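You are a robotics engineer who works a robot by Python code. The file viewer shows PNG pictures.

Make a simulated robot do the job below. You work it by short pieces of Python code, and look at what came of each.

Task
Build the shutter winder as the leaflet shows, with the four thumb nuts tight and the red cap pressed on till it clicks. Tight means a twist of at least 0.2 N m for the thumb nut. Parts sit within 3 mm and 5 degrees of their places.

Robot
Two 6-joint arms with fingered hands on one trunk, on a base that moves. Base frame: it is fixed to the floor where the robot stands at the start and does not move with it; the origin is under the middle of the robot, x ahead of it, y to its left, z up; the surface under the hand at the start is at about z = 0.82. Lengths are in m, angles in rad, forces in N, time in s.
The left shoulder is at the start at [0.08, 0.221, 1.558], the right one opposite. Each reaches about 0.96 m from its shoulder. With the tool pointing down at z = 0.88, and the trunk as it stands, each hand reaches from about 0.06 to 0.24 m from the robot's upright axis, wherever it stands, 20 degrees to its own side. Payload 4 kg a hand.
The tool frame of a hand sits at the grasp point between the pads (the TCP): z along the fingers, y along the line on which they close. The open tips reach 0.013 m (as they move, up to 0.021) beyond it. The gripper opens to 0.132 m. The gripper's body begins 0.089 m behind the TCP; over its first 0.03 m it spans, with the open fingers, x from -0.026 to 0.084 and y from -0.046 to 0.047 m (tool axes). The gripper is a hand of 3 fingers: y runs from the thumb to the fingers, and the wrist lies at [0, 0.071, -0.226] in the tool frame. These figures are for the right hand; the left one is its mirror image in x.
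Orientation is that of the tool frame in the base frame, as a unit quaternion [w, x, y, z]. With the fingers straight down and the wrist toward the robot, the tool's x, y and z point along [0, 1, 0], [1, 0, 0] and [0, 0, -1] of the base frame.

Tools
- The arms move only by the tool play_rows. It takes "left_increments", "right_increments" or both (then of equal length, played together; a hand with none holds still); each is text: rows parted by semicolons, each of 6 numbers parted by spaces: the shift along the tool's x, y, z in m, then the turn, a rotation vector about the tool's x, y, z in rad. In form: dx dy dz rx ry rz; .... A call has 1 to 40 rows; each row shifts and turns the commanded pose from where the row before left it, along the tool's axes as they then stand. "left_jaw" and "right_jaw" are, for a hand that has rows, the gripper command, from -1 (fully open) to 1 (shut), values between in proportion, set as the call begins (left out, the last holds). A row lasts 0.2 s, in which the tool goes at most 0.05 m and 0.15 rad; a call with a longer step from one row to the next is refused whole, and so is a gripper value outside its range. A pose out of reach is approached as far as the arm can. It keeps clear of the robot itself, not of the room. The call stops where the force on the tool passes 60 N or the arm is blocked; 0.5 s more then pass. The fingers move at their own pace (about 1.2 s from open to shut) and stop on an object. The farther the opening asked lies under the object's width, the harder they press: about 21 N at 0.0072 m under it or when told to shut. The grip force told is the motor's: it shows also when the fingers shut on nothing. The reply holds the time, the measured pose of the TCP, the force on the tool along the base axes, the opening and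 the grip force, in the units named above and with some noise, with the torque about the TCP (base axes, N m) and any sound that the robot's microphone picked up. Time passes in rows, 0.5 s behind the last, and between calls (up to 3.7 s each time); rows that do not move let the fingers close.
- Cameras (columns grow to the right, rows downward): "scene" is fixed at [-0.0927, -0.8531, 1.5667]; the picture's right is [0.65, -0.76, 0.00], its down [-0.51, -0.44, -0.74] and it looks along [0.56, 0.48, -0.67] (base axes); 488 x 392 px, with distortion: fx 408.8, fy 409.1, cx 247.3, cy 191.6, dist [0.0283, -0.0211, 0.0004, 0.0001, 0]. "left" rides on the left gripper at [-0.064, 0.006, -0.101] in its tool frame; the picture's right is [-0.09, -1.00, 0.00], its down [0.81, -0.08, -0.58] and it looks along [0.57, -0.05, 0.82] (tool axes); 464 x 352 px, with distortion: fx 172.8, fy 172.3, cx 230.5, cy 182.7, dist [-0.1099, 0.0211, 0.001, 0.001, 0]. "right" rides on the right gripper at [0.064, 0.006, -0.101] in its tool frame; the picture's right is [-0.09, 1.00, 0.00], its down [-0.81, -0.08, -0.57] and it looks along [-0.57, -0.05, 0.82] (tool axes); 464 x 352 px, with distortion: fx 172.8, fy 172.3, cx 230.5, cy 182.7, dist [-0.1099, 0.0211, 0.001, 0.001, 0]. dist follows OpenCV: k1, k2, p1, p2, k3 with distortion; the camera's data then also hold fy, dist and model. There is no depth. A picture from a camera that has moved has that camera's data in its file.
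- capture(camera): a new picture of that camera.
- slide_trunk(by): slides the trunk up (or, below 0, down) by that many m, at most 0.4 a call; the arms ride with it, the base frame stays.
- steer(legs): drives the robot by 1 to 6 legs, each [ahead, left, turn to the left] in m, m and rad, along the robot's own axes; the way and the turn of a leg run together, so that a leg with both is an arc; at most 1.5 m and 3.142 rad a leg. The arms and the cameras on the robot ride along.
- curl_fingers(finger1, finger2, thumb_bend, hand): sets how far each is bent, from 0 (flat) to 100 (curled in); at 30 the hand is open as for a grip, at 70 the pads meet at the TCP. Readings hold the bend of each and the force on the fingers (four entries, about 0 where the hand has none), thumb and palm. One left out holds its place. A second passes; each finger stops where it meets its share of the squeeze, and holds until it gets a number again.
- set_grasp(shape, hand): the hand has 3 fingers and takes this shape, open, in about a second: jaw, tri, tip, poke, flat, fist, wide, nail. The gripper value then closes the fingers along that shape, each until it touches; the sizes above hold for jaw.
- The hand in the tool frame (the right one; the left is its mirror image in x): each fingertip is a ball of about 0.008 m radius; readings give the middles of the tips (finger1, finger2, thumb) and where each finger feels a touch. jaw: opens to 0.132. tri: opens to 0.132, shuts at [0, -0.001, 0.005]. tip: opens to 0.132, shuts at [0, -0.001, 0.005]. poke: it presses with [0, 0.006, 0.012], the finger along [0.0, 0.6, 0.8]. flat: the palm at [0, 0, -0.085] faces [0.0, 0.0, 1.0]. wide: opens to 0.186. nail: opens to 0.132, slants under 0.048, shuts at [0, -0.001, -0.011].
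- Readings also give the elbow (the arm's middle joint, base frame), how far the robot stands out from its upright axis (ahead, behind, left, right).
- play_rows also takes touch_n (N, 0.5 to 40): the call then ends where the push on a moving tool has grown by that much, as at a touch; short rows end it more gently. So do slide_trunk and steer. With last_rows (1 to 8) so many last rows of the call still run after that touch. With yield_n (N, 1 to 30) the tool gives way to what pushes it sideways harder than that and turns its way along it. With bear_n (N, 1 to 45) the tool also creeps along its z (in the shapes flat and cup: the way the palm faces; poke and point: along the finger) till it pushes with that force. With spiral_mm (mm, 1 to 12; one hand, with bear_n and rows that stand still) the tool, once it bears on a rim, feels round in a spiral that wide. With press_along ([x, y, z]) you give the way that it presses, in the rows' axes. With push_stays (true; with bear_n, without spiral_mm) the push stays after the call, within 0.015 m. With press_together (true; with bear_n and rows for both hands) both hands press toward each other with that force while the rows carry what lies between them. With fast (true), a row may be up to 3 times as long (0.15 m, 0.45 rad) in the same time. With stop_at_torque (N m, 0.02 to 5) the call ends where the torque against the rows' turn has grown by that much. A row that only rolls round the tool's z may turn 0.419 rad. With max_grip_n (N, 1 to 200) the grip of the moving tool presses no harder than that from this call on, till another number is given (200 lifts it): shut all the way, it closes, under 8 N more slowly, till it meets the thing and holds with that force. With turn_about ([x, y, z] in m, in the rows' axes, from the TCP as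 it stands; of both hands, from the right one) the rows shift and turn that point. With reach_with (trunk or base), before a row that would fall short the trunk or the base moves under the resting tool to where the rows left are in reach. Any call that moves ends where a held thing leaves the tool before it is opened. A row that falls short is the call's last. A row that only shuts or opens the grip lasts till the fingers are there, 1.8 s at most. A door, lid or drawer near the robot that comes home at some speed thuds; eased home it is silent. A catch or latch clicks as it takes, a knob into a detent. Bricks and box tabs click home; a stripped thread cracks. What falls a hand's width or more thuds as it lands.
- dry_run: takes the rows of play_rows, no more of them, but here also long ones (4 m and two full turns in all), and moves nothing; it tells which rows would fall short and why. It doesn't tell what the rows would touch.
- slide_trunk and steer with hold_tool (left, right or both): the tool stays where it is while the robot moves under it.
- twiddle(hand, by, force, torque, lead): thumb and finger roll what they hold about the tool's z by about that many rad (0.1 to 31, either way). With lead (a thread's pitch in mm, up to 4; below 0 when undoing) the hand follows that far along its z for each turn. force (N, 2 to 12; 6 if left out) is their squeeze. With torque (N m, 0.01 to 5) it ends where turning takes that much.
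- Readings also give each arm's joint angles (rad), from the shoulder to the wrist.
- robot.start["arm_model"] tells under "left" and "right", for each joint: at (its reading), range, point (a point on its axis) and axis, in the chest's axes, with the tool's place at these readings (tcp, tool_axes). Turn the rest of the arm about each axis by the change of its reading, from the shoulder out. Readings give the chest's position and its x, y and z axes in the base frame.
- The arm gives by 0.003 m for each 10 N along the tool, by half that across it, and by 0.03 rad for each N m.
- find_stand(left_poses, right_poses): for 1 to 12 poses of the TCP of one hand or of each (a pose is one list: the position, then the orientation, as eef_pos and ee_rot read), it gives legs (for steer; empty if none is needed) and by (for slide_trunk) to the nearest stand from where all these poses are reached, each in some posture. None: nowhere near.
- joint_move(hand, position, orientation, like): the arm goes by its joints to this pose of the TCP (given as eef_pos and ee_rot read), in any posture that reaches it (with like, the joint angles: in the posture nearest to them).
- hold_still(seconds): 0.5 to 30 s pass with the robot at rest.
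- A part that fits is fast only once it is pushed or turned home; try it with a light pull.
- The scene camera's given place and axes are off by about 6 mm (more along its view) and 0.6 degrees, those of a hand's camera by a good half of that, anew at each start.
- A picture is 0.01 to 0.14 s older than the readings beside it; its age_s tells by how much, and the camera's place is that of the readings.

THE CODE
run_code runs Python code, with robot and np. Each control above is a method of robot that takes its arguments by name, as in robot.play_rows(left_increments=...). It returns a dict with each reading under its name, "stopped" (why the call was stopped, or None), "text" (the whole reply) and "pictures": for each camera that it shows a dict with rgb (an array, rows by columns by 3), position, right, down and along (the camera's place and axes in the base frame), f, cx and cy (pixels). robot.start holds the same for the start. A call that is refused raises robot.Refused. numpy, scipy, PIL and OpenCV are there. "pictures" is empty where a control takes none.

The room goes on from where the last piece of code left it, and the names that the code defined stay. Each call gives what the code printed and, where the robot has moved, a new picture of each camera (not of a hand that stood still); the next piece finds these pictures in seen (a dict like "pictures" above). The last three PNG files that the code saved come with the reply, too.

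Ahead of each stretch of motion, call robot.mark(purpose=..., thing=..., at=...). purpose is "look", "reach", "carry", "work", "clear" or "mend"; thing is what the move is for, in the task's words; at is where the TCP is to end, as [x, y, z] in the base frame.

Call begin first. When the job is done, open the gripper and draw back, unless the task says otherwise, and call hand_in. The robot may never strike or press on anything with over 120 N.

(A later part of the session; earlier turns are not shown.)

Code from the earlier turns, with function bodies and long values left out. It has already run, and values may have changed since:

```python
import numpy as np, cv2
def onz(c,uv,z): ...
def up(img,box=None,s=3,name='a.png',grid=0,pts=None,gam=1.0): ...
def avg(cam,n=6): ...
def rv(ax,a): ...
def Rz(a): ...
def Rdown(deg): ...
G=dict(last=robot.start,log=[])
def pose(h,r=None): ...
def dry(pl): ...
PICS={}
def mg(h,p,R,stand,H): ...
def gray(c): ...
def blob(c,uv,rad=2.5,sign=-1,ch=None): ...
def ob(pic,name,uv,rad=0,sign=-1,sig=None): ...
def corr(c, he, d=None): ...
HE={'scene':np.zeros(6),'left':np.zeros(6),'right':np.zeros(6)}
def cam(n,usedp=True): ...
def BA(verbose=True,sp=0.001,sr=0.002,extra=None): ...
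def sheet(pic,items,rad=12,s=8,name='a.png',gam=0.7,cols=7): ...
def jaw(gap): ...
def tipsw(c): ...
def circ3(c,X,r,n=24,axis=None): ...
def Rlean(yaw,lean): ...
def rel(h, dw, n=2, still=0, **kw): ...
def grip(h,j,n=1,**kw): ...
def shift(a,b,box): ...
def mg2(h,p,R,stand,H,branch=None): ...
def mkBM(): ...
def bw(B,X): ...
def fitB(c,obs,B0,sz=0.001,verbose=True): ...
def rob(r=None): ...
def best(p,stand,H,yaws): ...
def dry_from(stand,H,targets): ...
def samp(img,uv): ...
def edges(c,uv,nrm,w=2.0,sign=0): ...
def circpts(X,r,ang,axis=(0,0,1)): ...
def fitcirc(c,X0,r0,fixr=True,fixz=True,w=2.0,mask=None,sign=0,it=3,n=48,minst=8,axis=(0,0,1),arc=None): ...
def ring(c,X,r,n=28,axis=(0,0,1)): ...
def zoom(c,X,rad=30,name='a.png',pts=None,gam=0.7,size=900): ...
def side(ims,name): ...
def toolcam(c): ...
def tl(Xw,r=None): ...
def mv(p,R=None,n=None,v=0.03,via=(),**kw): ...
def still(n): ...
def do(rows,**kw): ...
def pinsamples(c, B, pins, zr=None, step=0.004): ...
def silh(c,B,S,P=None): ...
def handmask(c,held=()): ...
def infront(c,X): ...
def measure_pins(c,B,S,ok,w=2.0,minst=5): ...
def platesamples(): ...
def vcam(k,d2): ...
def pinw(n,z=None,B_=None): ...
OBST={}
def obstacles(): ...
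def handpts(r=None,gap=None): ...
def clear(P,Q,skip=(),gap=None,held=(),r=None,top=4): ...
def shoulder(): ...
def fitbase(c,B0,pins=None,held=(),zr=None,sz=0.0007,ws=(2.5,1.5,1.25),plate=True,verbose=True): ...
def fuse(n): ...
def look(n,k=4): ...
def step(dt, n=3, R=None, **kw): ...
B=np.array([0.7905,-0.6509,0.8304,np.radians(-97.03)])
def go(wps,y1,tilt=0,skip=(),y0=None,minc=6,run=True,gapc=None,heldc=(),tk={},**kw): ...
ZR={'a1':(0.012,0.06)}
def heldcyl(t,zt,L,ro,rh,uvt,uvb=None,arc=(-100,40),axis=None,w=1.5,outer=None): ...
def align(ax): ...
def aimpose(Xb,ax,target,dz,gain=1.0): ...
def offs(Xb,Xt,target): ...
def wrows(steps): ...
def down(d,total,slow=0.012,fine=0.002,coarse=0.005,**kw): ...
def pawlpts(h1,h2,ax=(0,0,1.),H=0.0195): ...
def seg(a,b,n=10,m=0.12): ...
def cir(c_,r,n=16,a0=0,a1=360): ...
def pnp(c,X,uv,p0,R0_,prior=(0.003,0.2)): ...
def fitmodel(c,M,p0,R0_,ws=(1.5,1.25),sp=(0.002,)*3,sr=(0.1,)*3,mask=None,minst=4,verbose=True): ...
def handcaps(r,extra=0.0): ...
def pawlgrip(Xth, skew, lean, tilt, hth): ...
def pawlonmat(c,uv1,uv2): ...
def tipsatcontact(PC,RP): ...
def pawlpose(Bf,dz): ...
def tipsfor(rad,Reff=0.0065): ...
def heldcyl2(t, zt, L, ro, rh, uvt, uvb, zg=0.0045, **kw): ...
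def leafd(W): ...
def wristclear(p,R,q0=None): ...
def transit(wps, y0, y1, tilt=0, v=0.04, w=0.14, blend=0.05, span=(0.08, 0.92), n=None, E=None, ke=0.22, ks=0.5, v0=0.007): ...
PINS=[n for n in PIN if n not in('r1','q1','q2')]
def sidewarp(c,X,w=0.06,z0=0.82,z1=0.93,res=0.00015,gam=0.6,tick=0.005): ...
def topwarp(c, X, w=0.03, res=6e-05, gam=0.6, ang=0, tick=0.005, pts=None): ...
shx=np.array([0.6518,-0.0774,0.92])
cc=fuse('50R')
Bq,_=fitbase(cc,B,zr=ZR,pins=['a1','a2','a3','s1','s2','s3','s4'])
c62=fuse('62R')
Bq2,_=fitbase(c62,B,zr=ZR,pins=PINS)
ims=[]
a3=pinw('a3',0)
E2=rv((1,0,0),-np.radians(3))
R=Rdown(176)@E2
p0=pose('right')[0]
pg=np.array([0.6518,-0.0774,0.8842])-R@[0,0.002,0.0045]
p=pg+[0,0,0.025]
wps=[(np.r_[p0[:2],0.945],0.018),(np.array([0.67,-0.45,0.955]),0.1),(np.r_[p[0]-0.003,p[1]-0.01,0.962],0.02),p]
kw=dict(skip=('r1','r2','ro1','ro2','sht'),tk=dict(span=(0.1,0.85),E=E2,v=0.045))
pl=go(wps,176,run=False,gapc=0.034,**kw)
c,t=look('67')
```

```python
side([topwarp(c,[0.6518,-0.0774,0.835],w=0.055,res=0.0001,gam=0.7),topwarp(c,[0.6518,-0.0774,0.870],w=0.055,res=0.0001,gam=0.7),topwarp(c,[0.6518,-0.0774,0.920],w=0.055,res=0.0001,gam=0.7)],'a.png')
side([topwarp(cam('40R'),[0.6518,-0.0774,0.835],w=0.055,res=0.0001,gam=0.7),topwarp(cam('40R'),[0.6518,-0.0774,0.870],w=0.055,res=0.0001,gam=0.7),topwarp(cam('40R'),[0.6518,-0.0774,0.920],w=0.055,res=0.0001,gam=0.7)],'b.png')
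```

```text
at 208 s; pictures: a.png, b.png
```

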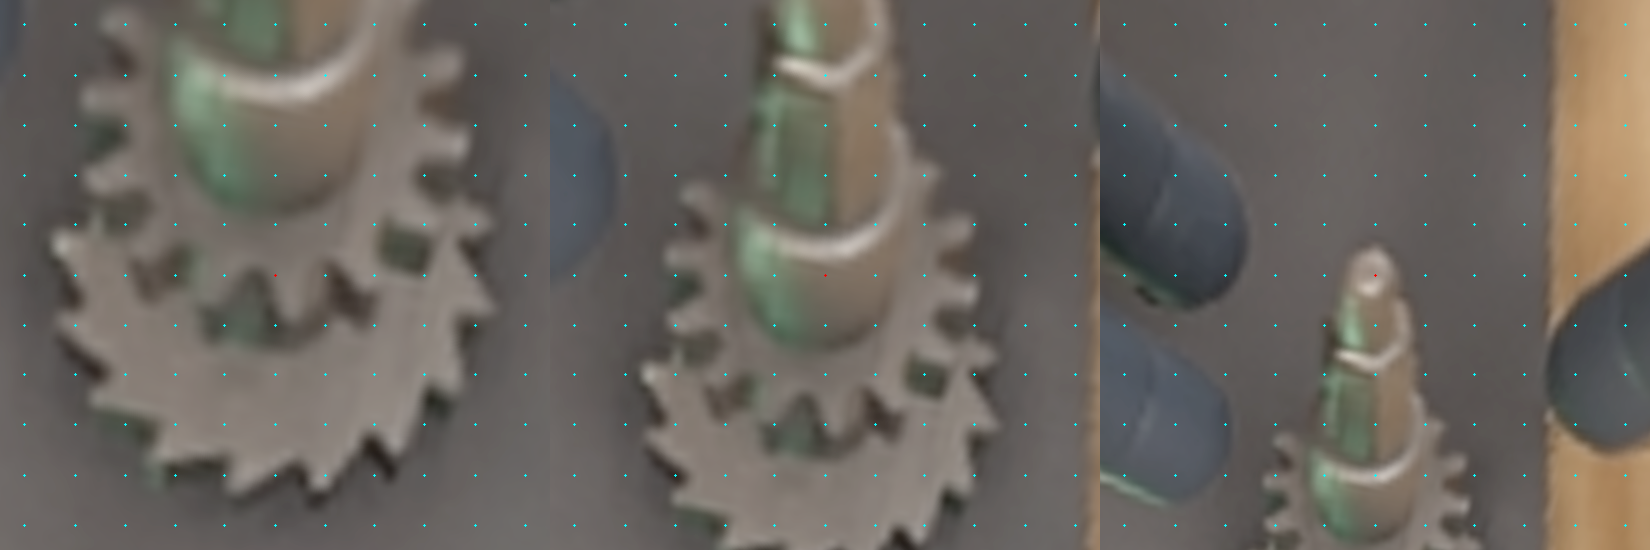

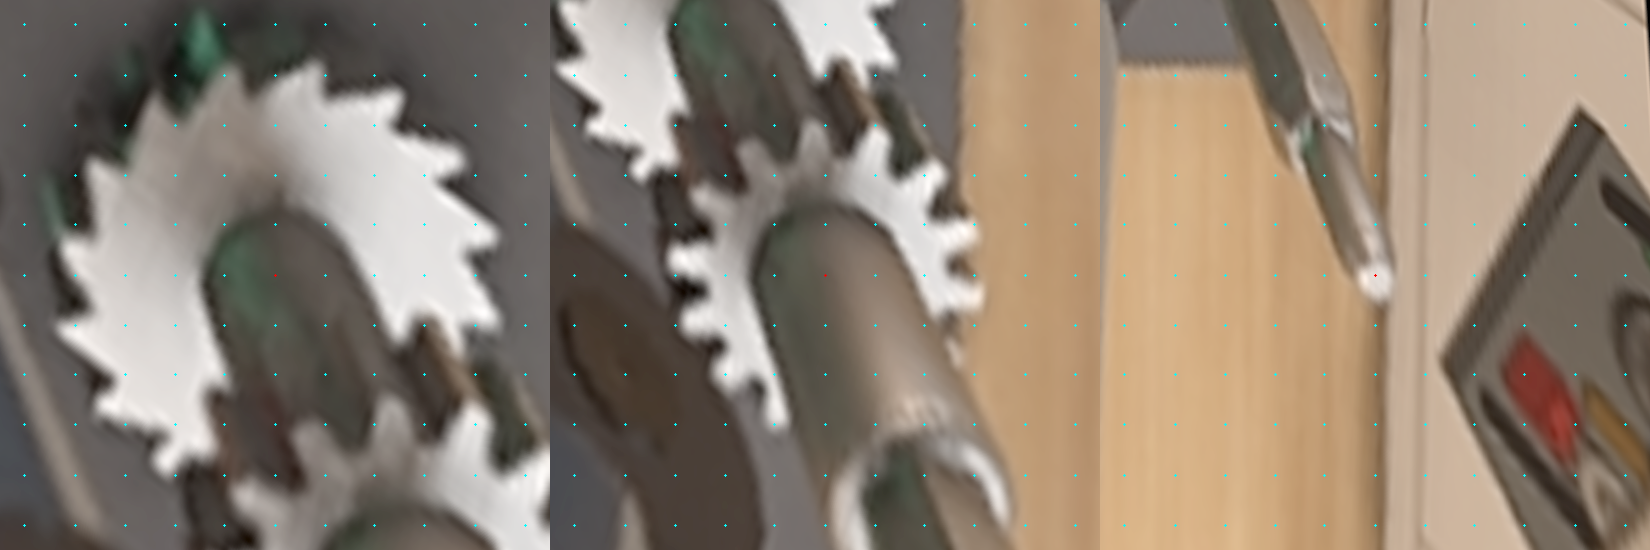

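```python
R=Rdown(161)@E2
pg=np.array([0.6516,-0.0774,0.8842])-R@[0,0.002,0.0045]
r=mv(pg,R,n=5,right_jaw=jaw(0.028))
r=grip('right',jaw(0.001),2)
print(r['right_fingertips'],r.get('right_touch'))
c,t=look('68')
zoom(c,shx-[0,0,0.04],55,'a.png',gam=0.6)
```

```text
check right rows 5 minmargin 0.56 endmargin 0.56 maxerr 0.0000 maxdq 0.11 q [-0.59  0.27  0.    1.47 -0.57 -1.45 -2.04]
t 209.9 stopped: None
  right [ 0.6534 -0.0784  0.8881] yaw 161.0 z [-0.0499  0.0184 -0.9986] F [-1.2, -0.5, -0.2] T [0.0, 0.01, -0.02] gap 0.0272 grip 0.0 ff [0.0, 0.1, 0.0, 0.1, 0.1, 0.0]
  > right joints allow a turn about the tool's z of: [1.047, -0.873]
  err right [-0.3111 -0.2731 -0.4892] mm [0.0781 0.0256 0.0337] deg
t 211.5 stopped: None
  right [ 0.6537 -0.0778  0.8869] yaw 161.0 z [-0.0499  0.0184 -0.9986] F [-0.4, 0.3, 0.2] T [-0.04, 0.01, 0.0] gap 0.0074 grip 14.8 ff [9.4, 6.4, 0.0, 0.0, 12.9, 0.0]
  > right joints allow a turn about the tool's z of: [1.047, -0.873]
[[0.0121, 0.0105, 0.0056], [-0.0128, 0.0067, 0.0035], [-0.0002, -0.0116, 0.0035]] [[0.0088, 0.0065, 0.0046], [-0.0059, 0.0048, 0.0041], [-0.0003, -0.006, 0.0034]]
at 212 s; pictures: scene, right, a.png
```

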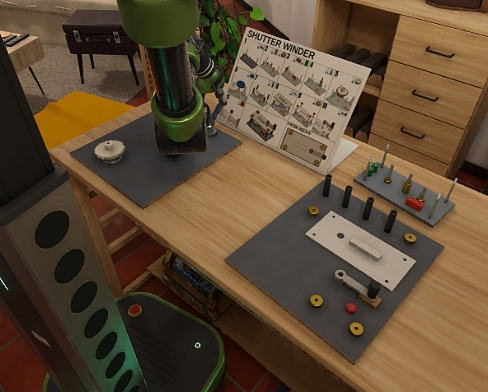

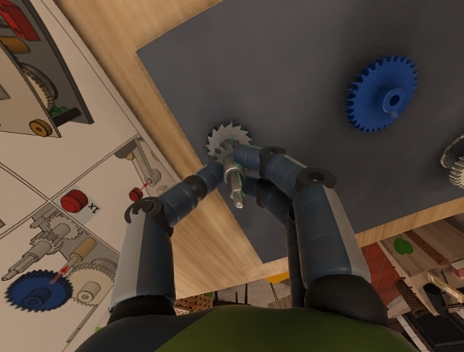

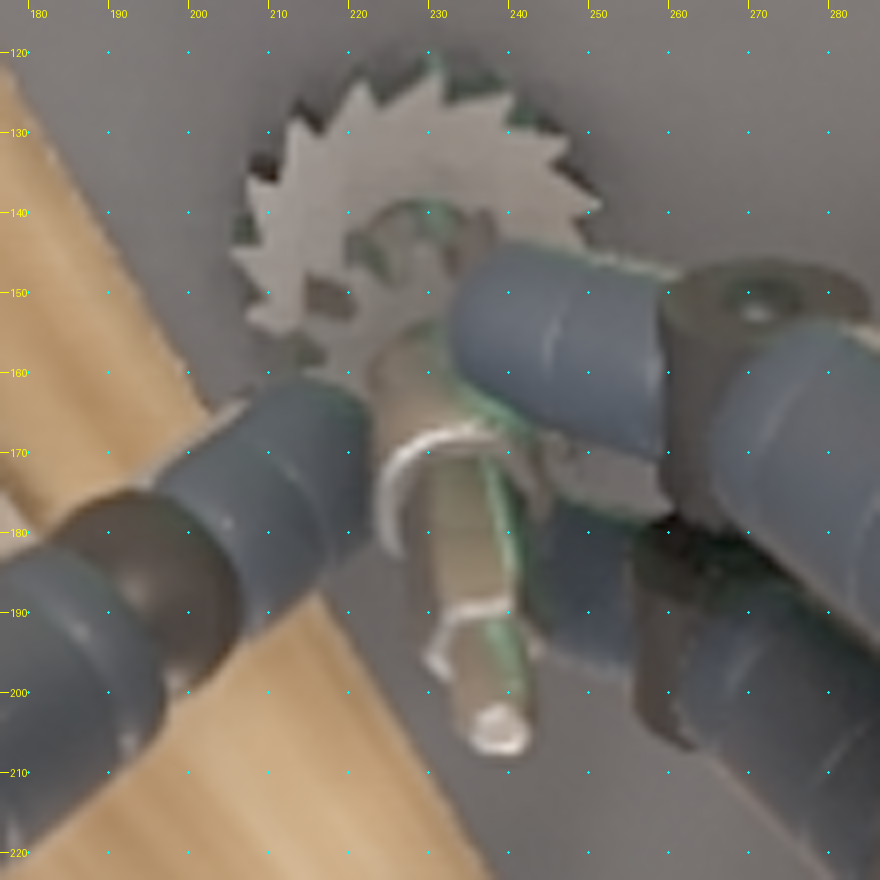

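```python
robot.mark(purpose='carry',thing='ratchet shaft',at=[float(x) for x in pinw('a3',0.070)])
r=rel('right',[0,0,0.012],n=3)
print(r['right_fingertips'],r.get('right_touch'))
c,t=look('69')
side([up(PICS[n],(195,112,275,215),8,None,grid=10,gam=0.6) for n in('68R','69R')],'a.png')
```

```text
t 212.8 stopped: None
  right [ 0.6545 -0.0769  0.9022] yaw 161.0 z [-0.0499  0.0184 -0.9986] F [0.0, -0.5, -1.3] T [0.0, -0.01, -0.01] gap 0.0061 grip 21.1 ff [23.2, 21.8, 0.1, 0.1, 17.4, 0.0]
  > right joints allow a turn about the tool's z of: [0.873, -0.873]
[[0.0122, 0.0109, 0.0042], [-0.0129, 0.0065, 0.0043], [0.0006, -0.01, 0.0021]] [[0.0068, 0.0076, 0.0047], [-0.0068, 0.0043, 0.0051], [-0.0005, -0.0036, 0.0034]]
at 213 s; pictures: scene, right, a.png
```

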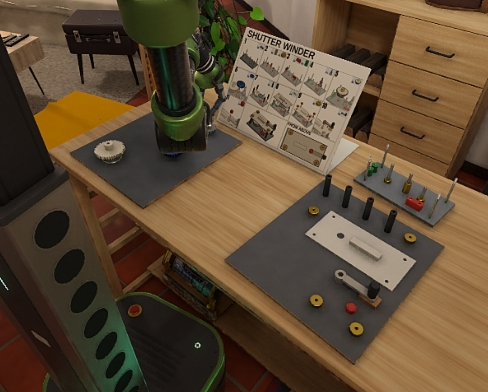

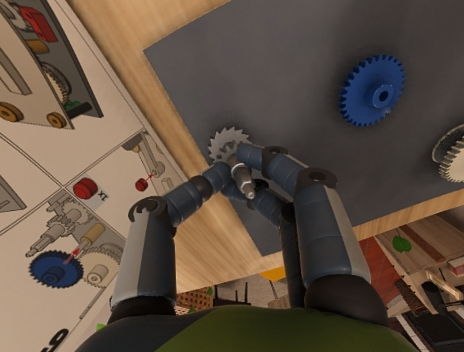

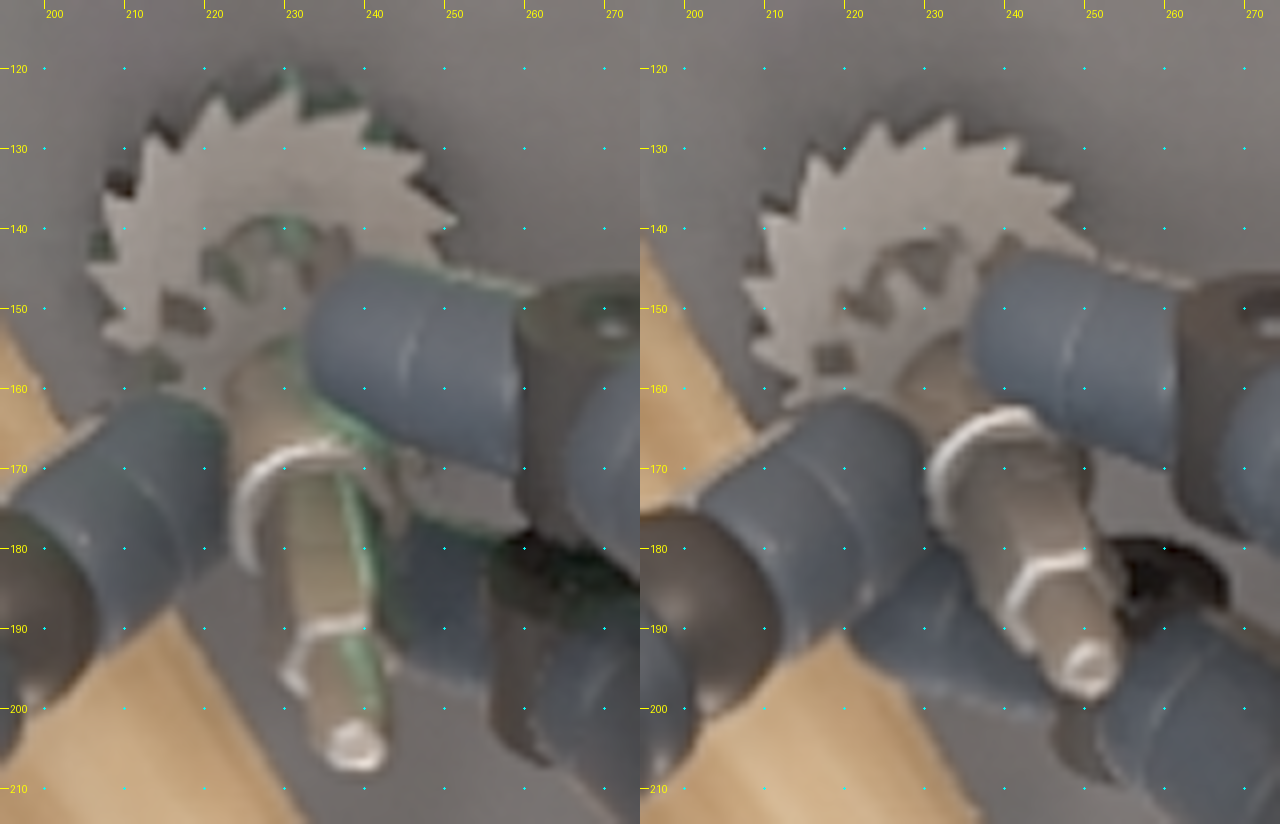

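```python
c,t=look('70')
up(c,(195,112,285,215),10,'a.png',grid=10,gam=0.6)
s=corr(avg('scene',8),HE['scene']); zoom(s,shx-[0,0,0.04],30,'b.png')
```

```text
at 213 s; pictures: a.png, b.png
```

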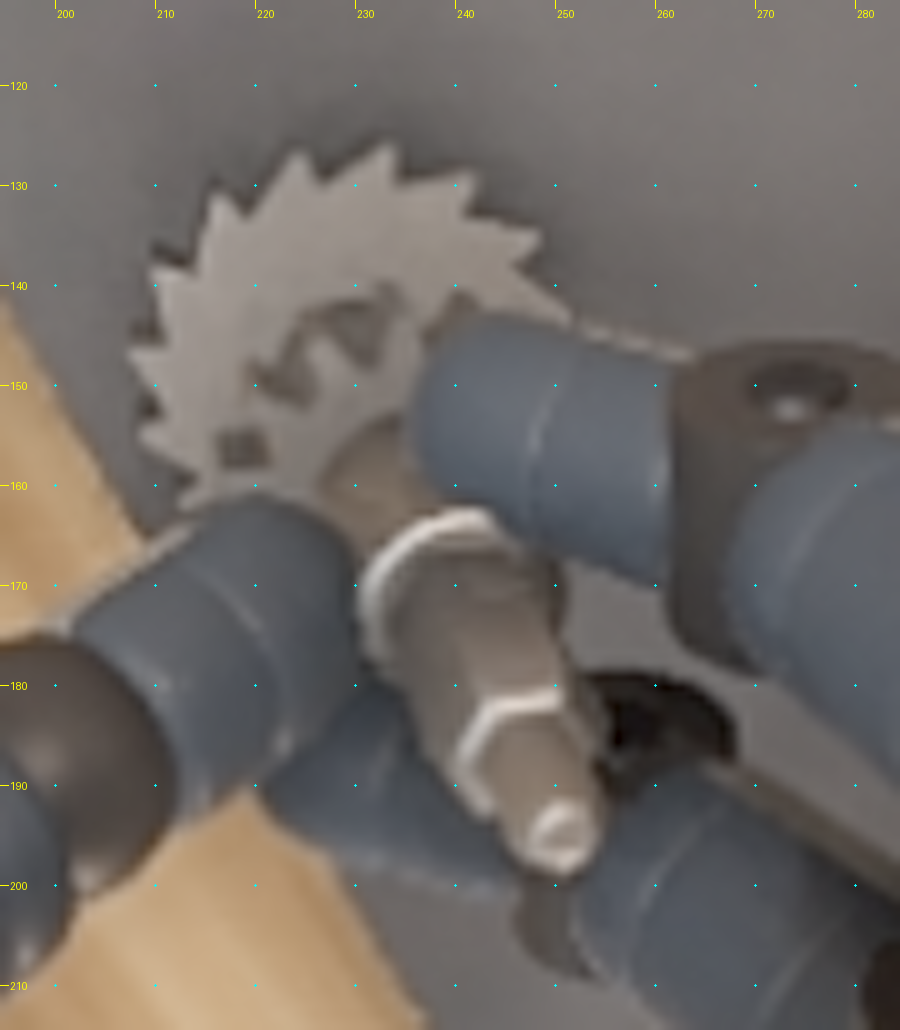

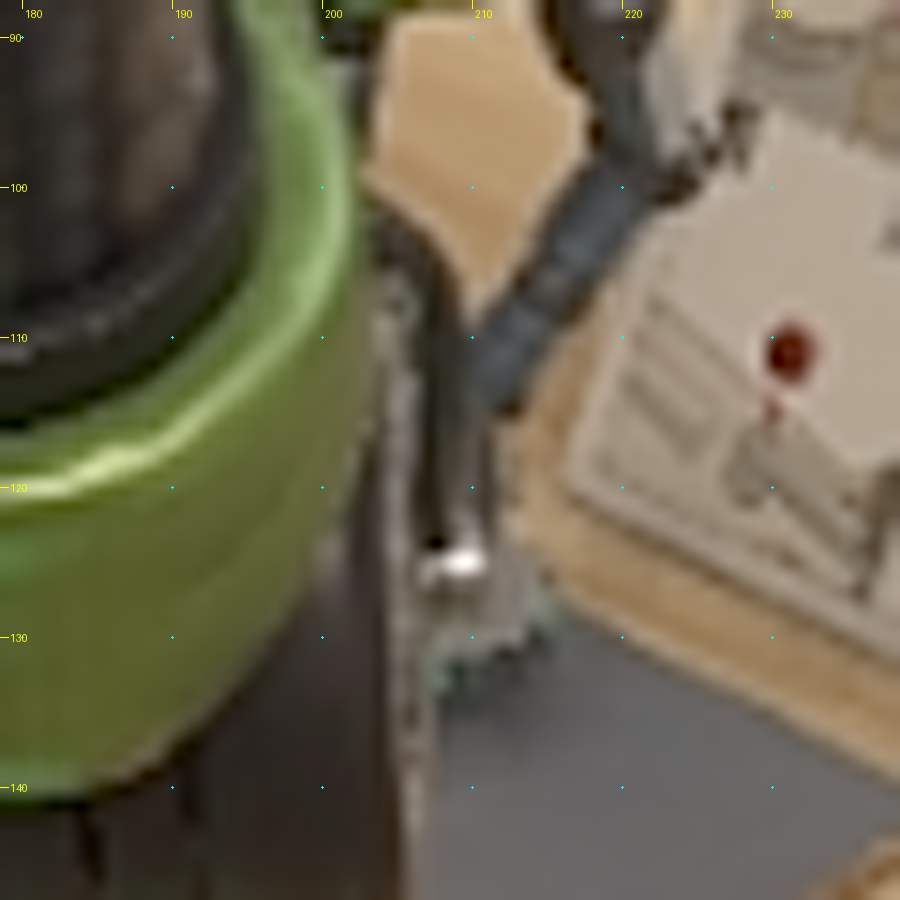

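```python
def fitshaft(c,tips,top,p0,R0_,k0=0,sgn=1,prior=(0.01,0.5),rr=22.6):
    X=[(rr*np.cos(np.radians(22.5*(k0+sgn*k))),rr*np.sin(np.radians(22.5*(k0+sgn*k))),9) for k in range(len(tips))]+[(0,0,94)]
    return pnp(c,X,list(tips)+[top],p0,R0_,prior)
c68=fuse('68R')
T68=[(251.8,139.2),(247.4,130.7),(240.5,125.0),(231.5,122.3),(221.8,123.1),(212.8,128.2),(207.0,135.6),(205.2,144.8),(207.3,153.3)]
a=onz(c68,T68[0],0.835)-shx; a0=np.arctan2(a[1],a[0]); print(np.degrees(a0))
pp,RR=fitshaft(c68,T68,(238.8,204.4),np.r_[shx[:2],0.826],Rz(a0)); print(pp,RR[:,2],np.degrees(np.arctan2(RR[1,0],RR[0,0])))
T70=[(251.8,143.5),(248.7,134.6),(242.3,128.4),(233.7,125.6),(224.6,126.2),(216.1,130.4),(209.6,137.6),(207.2,146.6),(208.2,155.2),(212.2,162.2)]
pp,RR=fitshaft(c,T70,(250.4,195.0),np.r_[shx[:2],0.84],Rz(a0)); print(pp,RR[:,2],np.degrees(np.arctan2(RR[1,0],RR[0,0])))
p,R=pose('right'); print(tl(pp)*1000,tl(pp+RR[:,2]*0.057)*1000,R.T@RR[:,2])
```

```text
170.02282760978338
  pnp res [ 0.  -0.4  0.5  0.2  0.1 -0.1 -0.2 -0.  -0.3  0.4  0.2  0.1  0.3  0.2 -0.  -0.2 -0.5 -0.2 -0.  -0. ]
[ 0.6522 -0.0767  0.8266] [-0.0164 -0.0153  0.9997] 172.64357620670847
  pnp res [ 0.3 -0.7  0.1  0.2  0.1  0.4  0.1  0.1 -0.2  0.1 -0.2  0.2  0.2  0.1 -0.1 -0.3 -0.2 -0.2 -0.1  0.1  0.  -0. ]
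[ 0.6545 -0.071   0.8376] [-0.1116 -0.0665  0.9915] 168.4657972594867
[-5.6679 -1.5702 63.7214] [-0.0578  6.1909  7.5316] [ 0.0984  0.1362 -0.9858]
at 213 s; pictures: none, as the robot has not moved
```

```python
robot.mark(purpose='mend',thing='ratchet shaft',at=[0.653,-0.076,0.888])
Xb=tl(pp); ax=-(R.T@RR[:,2])
p2,R2=aimpose(Xb,ax,np.array([0.6530,-0.0750,0.826]),-0.0005,gain=0.7)
r=mv(p2,R2,n=4,touch_n=3)
print(r['right_fingertips'],r.get('right_touch'))
c,t=look('71')
up(c,(195,112,285,215),8,'a.png',grid=10,gam=0.6)
```

```text
check right rows 4 minmargin 0.51 endmargin 0.51 maxerr 0.0000 maxdq 0.04 q [-0.57  0.34  0.    1.38 -0.54 -1.5  -2.09]
t 214.6 stopped: stopped in row 4 (right hand): the force on the tool changed by as much as was asked; the commanded pose now lies on the row's line, as far along as the tool got
  right [ 0.6562 -0.0771  0.8919] yaw 161.1 z [-0.1175 -0.0176 -0.9929] F [0.9, -0.4, -1.9] T [0.0, -0.02, -0.03] gap 0.0042 grip 21.2 ff [18.4, 17.7, 0.0, 0.0, 15.2, 0.1]
  > right joints allow a turn about the tool's z of: [0.873, -0.873]
  > stopped in row 4 (right hand): the force on the tool changed by as much as was asked; the commanded pose now lies on the row's line, as far along as the tool got
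  err right [-1.625   0.9087  2.6609] mm [ 0.6439 -0.5715  0.0176] deg
[[0.0122, 0.0116, 0.0073], [-0.0108, -0.0027, 0.0015], [0.0002, -0.0074, 0.0014]] [[0.0075, 0.0096, 0.0056], [-0.0073, 0.0033, 0.0012], [-0.002, -0.0017, 0.0017]]
at 215 s; pictures: scene, right, a.png
```

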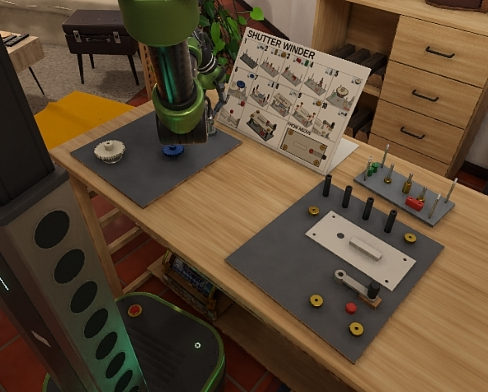

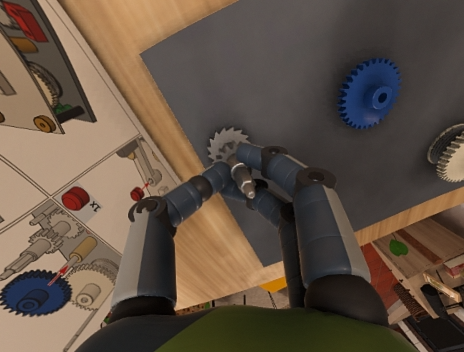

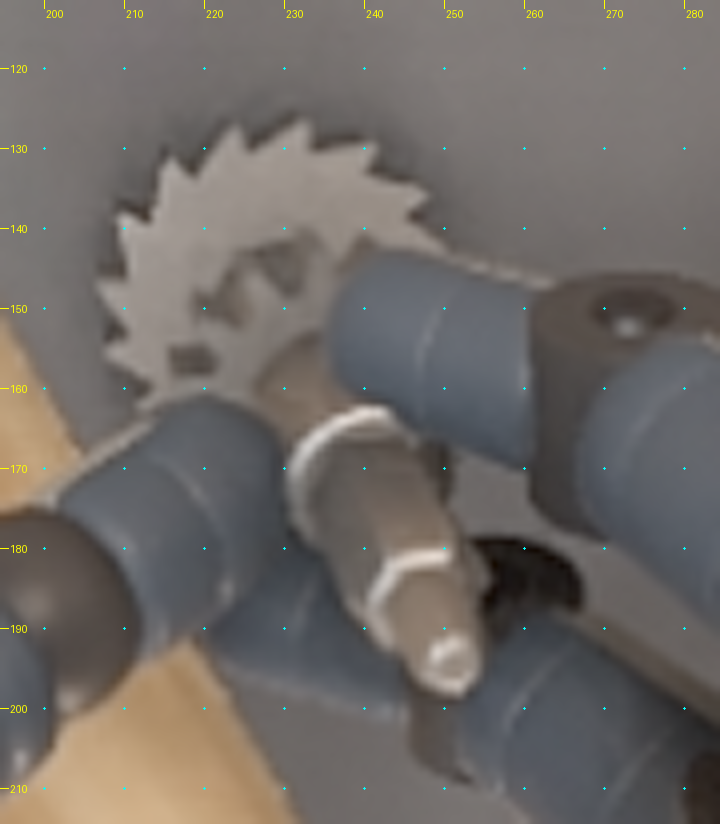

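```python
r=grip('right',jaw(0.044),3)
c,t=look('72')
up(c,(185,105,285,215),8,'a.png',grid=10,gam=0.6)
```

```text
t 216.5 stopped: None
  right [ 0.6554 -0.0777  0.8914] yaw 161.1 z [-0.1159 -0.0165 -0.9931] F [-0.1, -0.5, 1.2] T [0.0, 0.03, 0.0] gap 0.0431 grip 0.0 ff [0.6, 0.9, 0.0, 0.1, 0.0, 0.0]
  > right joints allow a turn about the tool's z of: [0.873, -0.873]
at 217 s; pictures: scene, right, a.png
```

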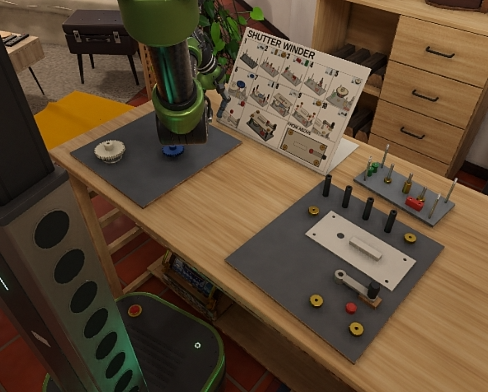

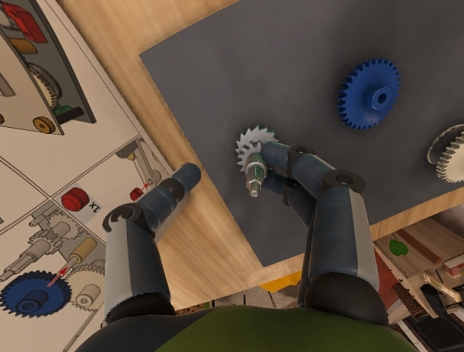

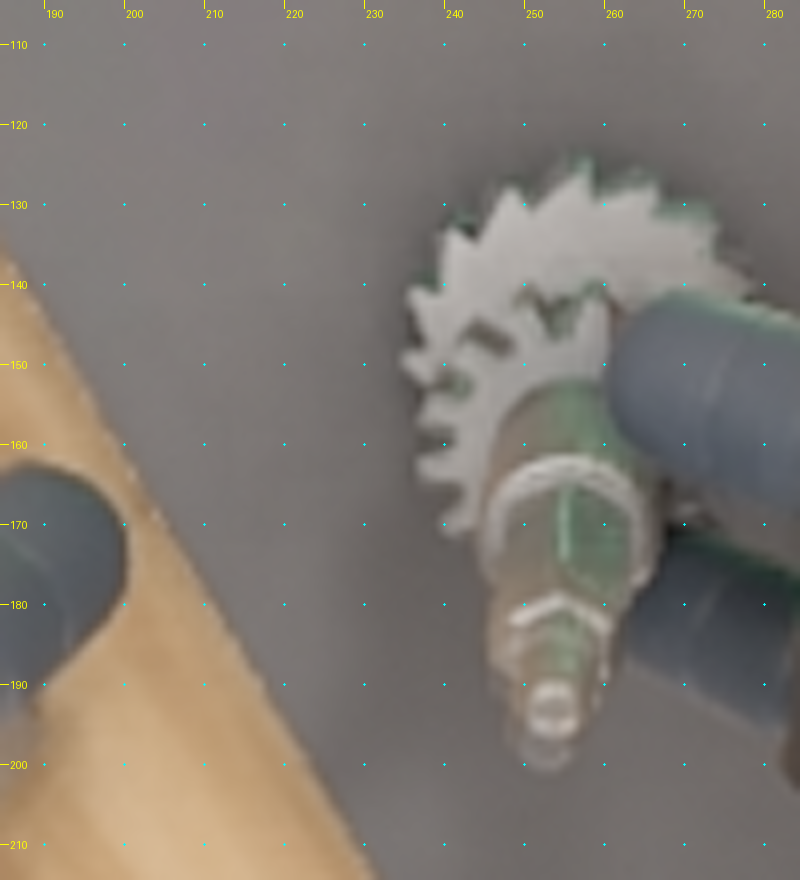

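```python
c,t=look('73')
up(c,(195,105,295,215),9,'a.png',grid=10,gam=0.6)
```

```text
at 217 s; pictures: a.png
```

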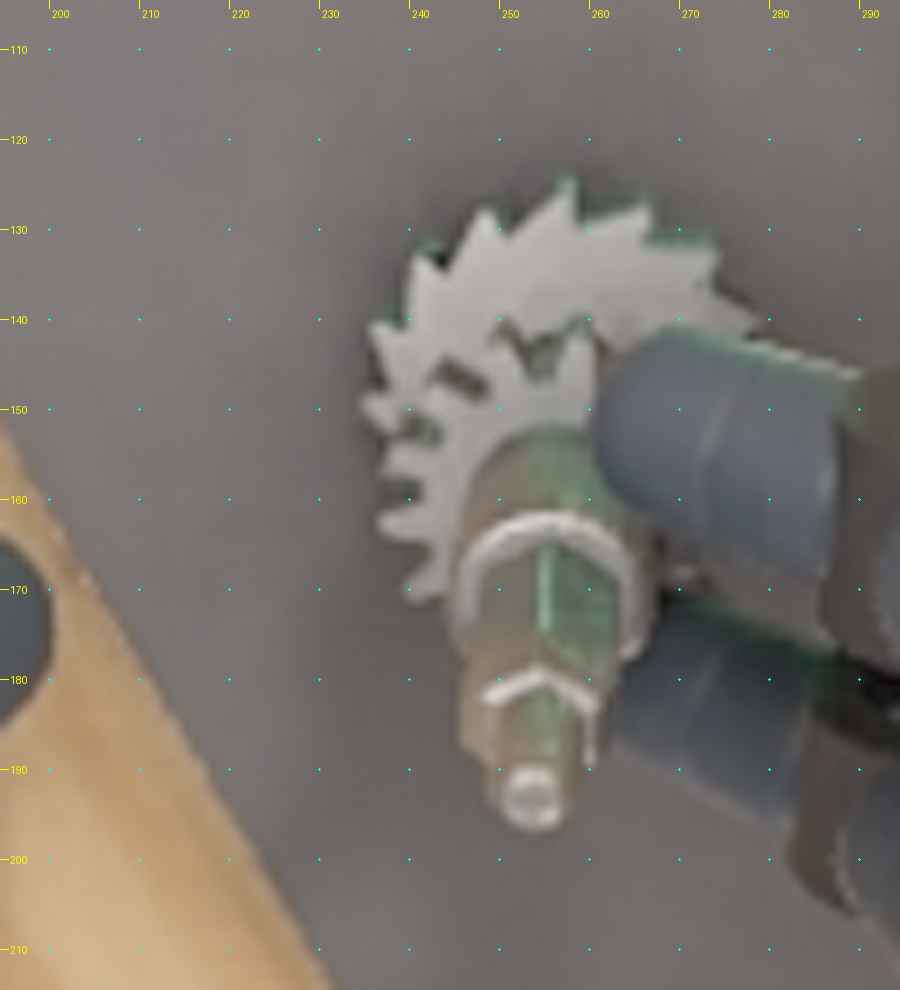

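```python
T73=[(279.3,140.0),(274.6,132.4),(266.9,127.4),(257.9,125.7),(248.7,127.3),(240.9,132.3),(235.6,140.3),(234.3,149.3)]
a=onz(c,T73[0],0.835)-onz(c,(257,147),0.835); a0=np.arctan2(a[1],a[0])
pp,RR=fitshaft(c,T73,(253.6,193.1),onz(c,(257,147),0.835)-[0,0,0.009],Rz(a0)); print(pp,RR[:,2],np.degrees(np.arctan2(RR[1,0],RR[0,0])))
p,R=pose('right'); print(tl(pp)*1000,tl(pp+RR[:,2]*0.060)*1000,R.T@RR[:,2]); print(G['last']['right_fingertips'])
```

```text
pnp res [ 0.2  0.3  0.1  0.1  0.1 -0.1 -0.3 -0.2 -0.4  0.1 -0.2  0.4  0.3 -0.   0.2 -0.5  0.  -0. ]
[ 0.6257 -0.0624  0.8316] [ 0.2134 -0.1648  0.963 ] -178.18749435900747
[-8.2735 27.6302 62.8279] [ 0.1128 18.3012  4.1539] [ 0.1398 -0.1555 -0.9779]
[[0.0119, 0.027, 0.0048], [-0.0115, 0.0306, 0.0054], [0.0004, -0.0313, 0.004]]
at 217 s; pictures: none, as the robot has not moved
```

```python
shx=np.array([0.6250,-0.0619,0.92])
E2=rv((1,0,0),-np.radians(2)); R=Rdown(163)@E2
r=mv(np.r_[shx[:2],0.887]-R@[0,0.001,0.0045],R,n=6)
c,t=look('74')
up(c,(185,105,285,215),9,'a.png',grid=10,gam=0.6)
```

```text
check right rows 6 minmargin 0.51 endmargin 0.54 maxerr 0.0000 maxdq 0.03 q [-0.66  0.25  0.    1.51 -0.6  -1.47 -2.02]
t 218.9 stopped: None
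  right [ 0.6254 -0.0621  0.8899] yaw 162.8 z [-0.0391  0.0059 -0.9992] F [0.1, -0.2, 0.5] T [0.01, 0.0, -0.02] gap 0.0431 grip 0.0 ff [0.1, 0.1, 0.0, 0.0, 0.0, 0.0]
  > right joints allow a turn about the tool's z of: [0.873, -0.873]
  err right [-0.7059  0.1381 -1.5624] mm [-0.2534  0.3326 -0.2399] deg
at 219 s; pictures: scene, right, a.png
```

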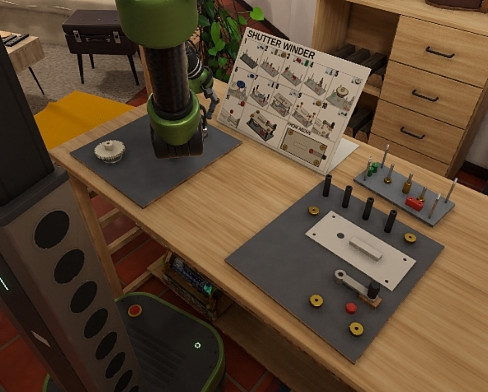

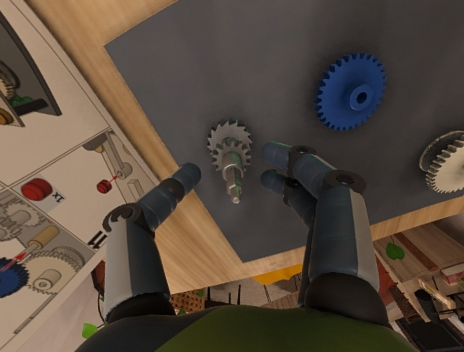

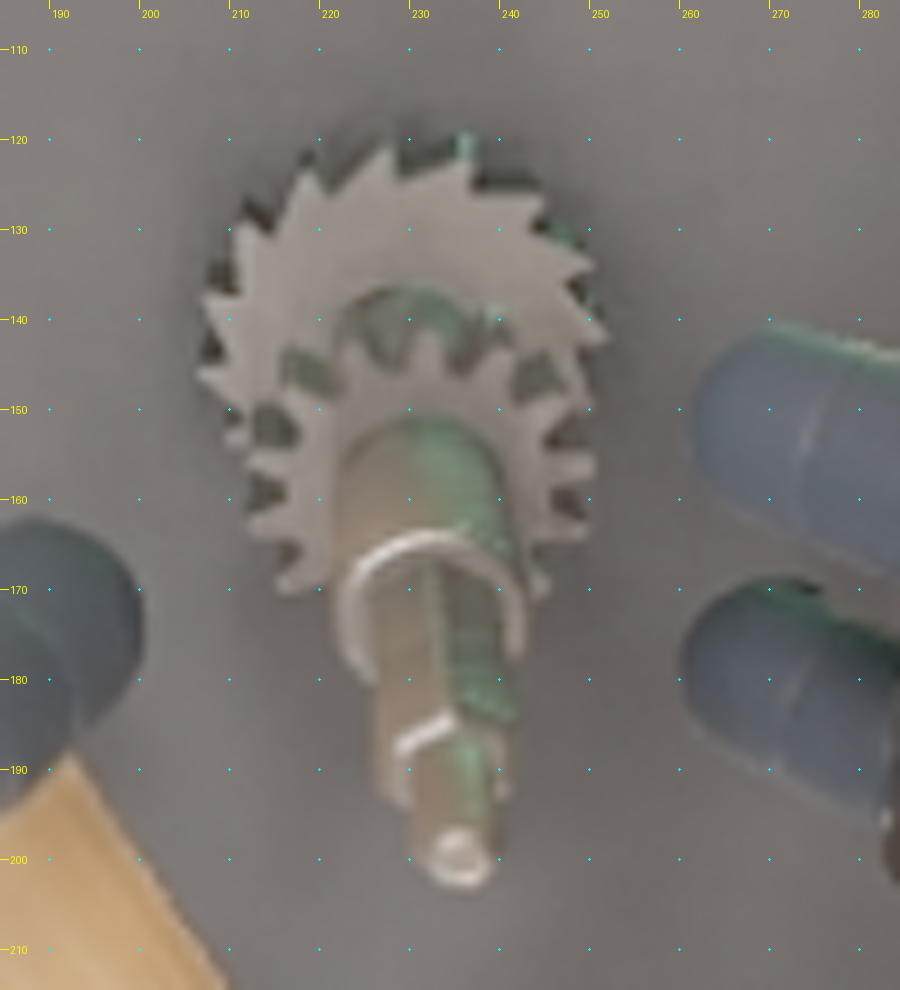

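```python
T74=[(252.4,142.3),(250.6,133.5),(245.2,126.1),(237.2,121.8),(227.8,120.6),(218.6,123.1),(211.1,129.0),(206.6,137.1),(206.1,146.3)]
a=onz(c,T74[0],0.835)-shx; a0=np.arctan2(a[1],a[0])
pp,RR=fitshaft(c,T74,(235.4,199.2),np.r_[shx[:2],0.826],Rz(a0)); print(pp,RR[:,2],np.degrees(np.arctan2(RR[1,0],RR[0,0])))
side([topwarp(c,np.r_[pp[:2],z],w=0.04,res=0.00008,gam=0.7) for z in (0.870,0.890,0.910)],'a.png')
for y in (83,110,120,128,135):
    for up_ in (0,0.006,0.012):
        R=Rdown(y)@E2; p=a3+[0,0,0.008+0.038+0.0045+up_]
        print(y,up_,best(p+[0,0,0.05],rob(),1.448,[y]),best(p,rob(),1.448,[y]),clear([p],[R],skip=('a3',),gap=0.027,top=2),clear([p],[R],skip=('a3',),gap=0.038,top=2))
```

```text
pnp res [ 0.1 -0.1  0.1  0.2  0.2  0.3  0.  -0.1 -0.2 -0.1 -0.3  0.1 -0.2  0.1  0.1  0.1  0.1 -0.4  0.  -0. ]
[ 0.6247 -0.0627  0.8267] [-0.0046 -0.0161  0.9999] 161.13645656638684
83 0 [0.53] [0.65] [('a2', 0.8), ('w2', 11.4)] [('a2', -0.6), ('w2', 7.9)]
83 0.006 [0.51] [0.63] [('a2', 3.1), ('w2', 15.3)] [('a2', 2.5), ('w2', 12.5)]
83 0.012 [0.5] [0.62] [('a2', 6.8), ('w2', 19.9)] [('a2', 4.4), ('w2', 17.7)]
110 0 [0.69] [0.76] [('a2', -4.8), ('s3', 4.9)] [('a2', -5.0), ('w2', 4.2)]
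110 0.006 [0.68] [0.75] [('a2', -1.2), ('s3', 9.0)] [('a2', -3.2), ('s3', 8.0)]
110 0.012 [0.67] [0.74] [('a2', 1.4), ('s3', 11.6)] [('a2', -1.1), ('s3', 9.9)]
120 0 [0.5] [0.56] [('s3', 0.9), ('a2', 1.0)] [('s3', 0.9), ('a2', 1.7)]
120 0.006 [0.49] [0.56] [('a2', 2.7), ('s3', 5.8)] [('a2', 2.3), ('s3', 4.1)]
120 0.012 [0.49] [0.55] [('a2', 4.0), ('s3', 8.8)] [('a2', 2.7), ('s3', 6.6)]
128 0 [0.34] [0.39] [('s3', 1.1), ('a2', 6.2)] [('s3', 1.1), ('a2', 6.8)]
128 0.006 [0.33] [0.38] [('s3', 6.0), ('a2', 6.9)] [('s3', 4.4), ('a2', 6.8)]
128 0.012 [0.33] [0.38] [('a2', 7.4), ('s3', 9.0)] [('s3', 6.8), ('a2', 6.8)]
135 0 [0.19] [0.23] [('s3', 3.9), ('w2', 9.8)] [('s3', 3.9), ('w2', 9.4)]
135 0.006 [0.19] [0.23] [('s3', 8.2), ('a2', 10.4)] [('s3', 7.0), ('a2', 10.4)]
135 0.012 [0.19] [0.22] [('a2', 10.4), ('s3', 10.9)] [('s3', 9.1), ('a2', 10.4)]
at 219 s; pictures: a.png
```

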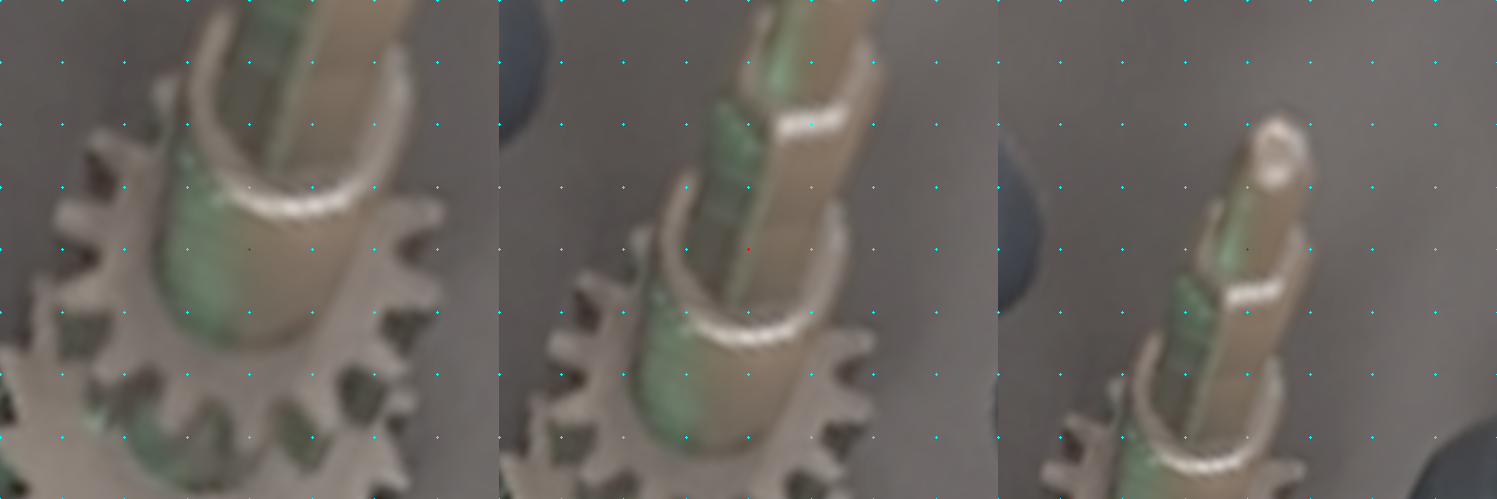

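```python
shx[:2]=pp[:2]+RR[:2,2]*0.04
R=Rdown(147)@E2; pg=np.r_[shx[:2],0.8635]-R@[0,0.001,0.0045]
robot.mark(purpose='reach',thing='ratchet shaft',at=[float(x) for x in pg])
r=mv(pg,R,n=5)
r=grip('right',jaw(0.015),2)
print(r['right_fingertips'],r.get('right_touch'))
c,t=look('75')
up(c,(185,105,285,245),6,'a.png',grid=10,gam=0.6)
```

```text
check right rows 5 minmargin 0.43 endmargin 0.43 maxerr 0.0000 maxdq 0.11 q [-0.67  0.29  0.    1.39 -0.65 -1.57 -1.74]
t 220.3 stopped: None
  right [ 0.6244 -0.0642  0.8701] yaw 147.2 z [-0.0238  0.0144 -0.9996] F [0.4, 0.6, 0.1] T [0.0, 0.01, 0.0] gap 0.0431 grip 0.1 ff [0.0, 0.0, 0.0, 0.0, 0.1, 0.1]
  > right joints allow a turn about the tool's z of: [0.698, -1.222]
  err right [-1.1182 -0.2634  2.1376] mm [-0.2604 -0.3188  0.2309] deg
t 221.4 stopped: None
  right [ 0.6244 -0.0638  0.8676] yaw 147.2 z [-0.0238  0.0144 -0.9996] F [0.5, 1.5, -0.1] T [-0.02, 0.02, -0.02] gap 0.022 grip 20.9 ff [8.6, 9.7, 0.0, 0.1, 17.0, 0.0]
  > right joints allow a turn about the tool's z of: [0.698, -1.222]
[[0.0119, 0.0158, 0.0038], [-0.0122, 0.0162, 0.0038], [-0.0002, -0.0171, 0.0027]] [[0.0093, 0.0127, 0.0039], [-0.0083, 0.0123, 0.0042], [0.0, -0.0116, 0.0032]]
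at 221 s; pictures: scene, right, a.png
```

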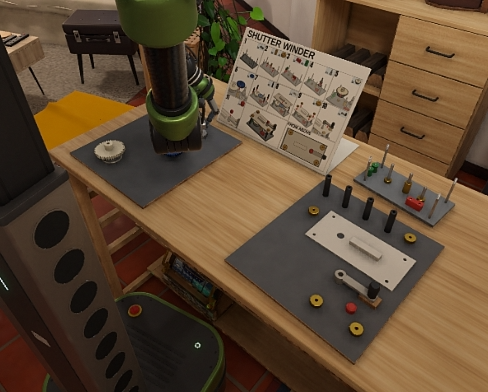

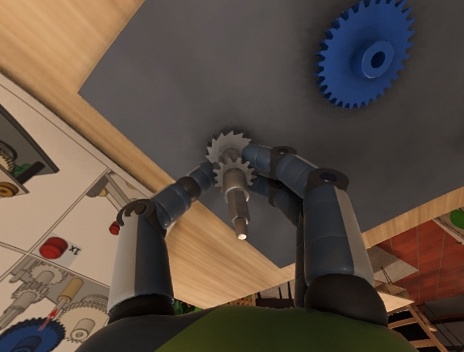

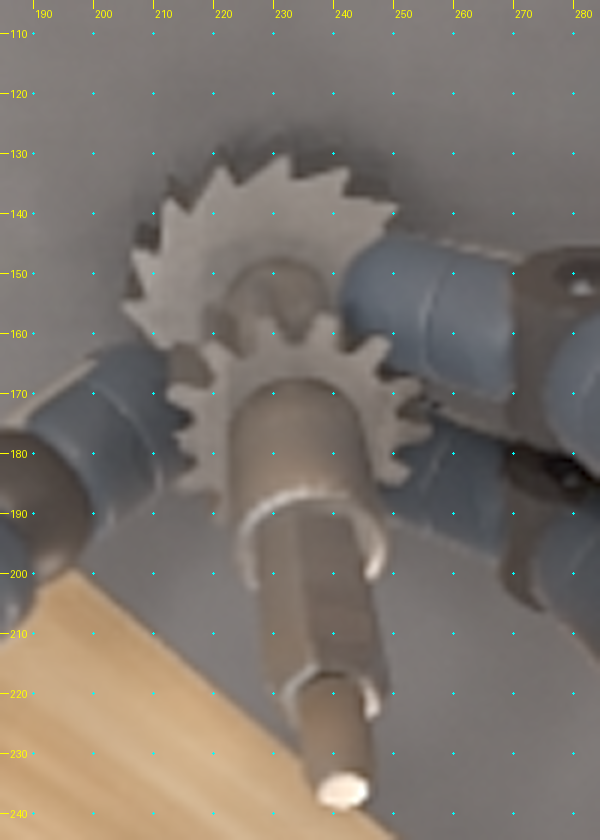

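```python
robot.mark(purpose='carry',thing='ratchet shaft',at=[float(x) for x in pinw('a3',0.056)])
r=rel('right',[0,0,0.012],n=3)
print(r['right_fingertips'],r.get('right_touch'))
c,t=look('76')
up(c,(195,120,275,245),8,'a.png',grid=10,gam=0.6)
```

```text
t 222.5 stopped: None
  right [ 0.6262 -0.0634  0.8793] yaw 147.2 z [-0.0238  0.0144 -0.9996] F [0.4, 0.1, -2.7] T [-0.03, -0.02, 0.0] gap 0.0216 grip 19.9 ff [8.8, 9.3, 0.0, 0.1, 17.1, 0.0]
  > right joints allow a turn about the tool's z of: [0.698, -1.222]
[[0.0119, 0.0158, 0.0038], [-0.0118, 0.0175, 0.0055], [-0.0004, -0.0171, 0.0021]] [[0.0094, 0.0121, 0.004], [-0.0087, 0.0124, 0.0041], [0.0007, -0.0107, 0.003]]
at 222 s; pictures: scene, right, a.png
```

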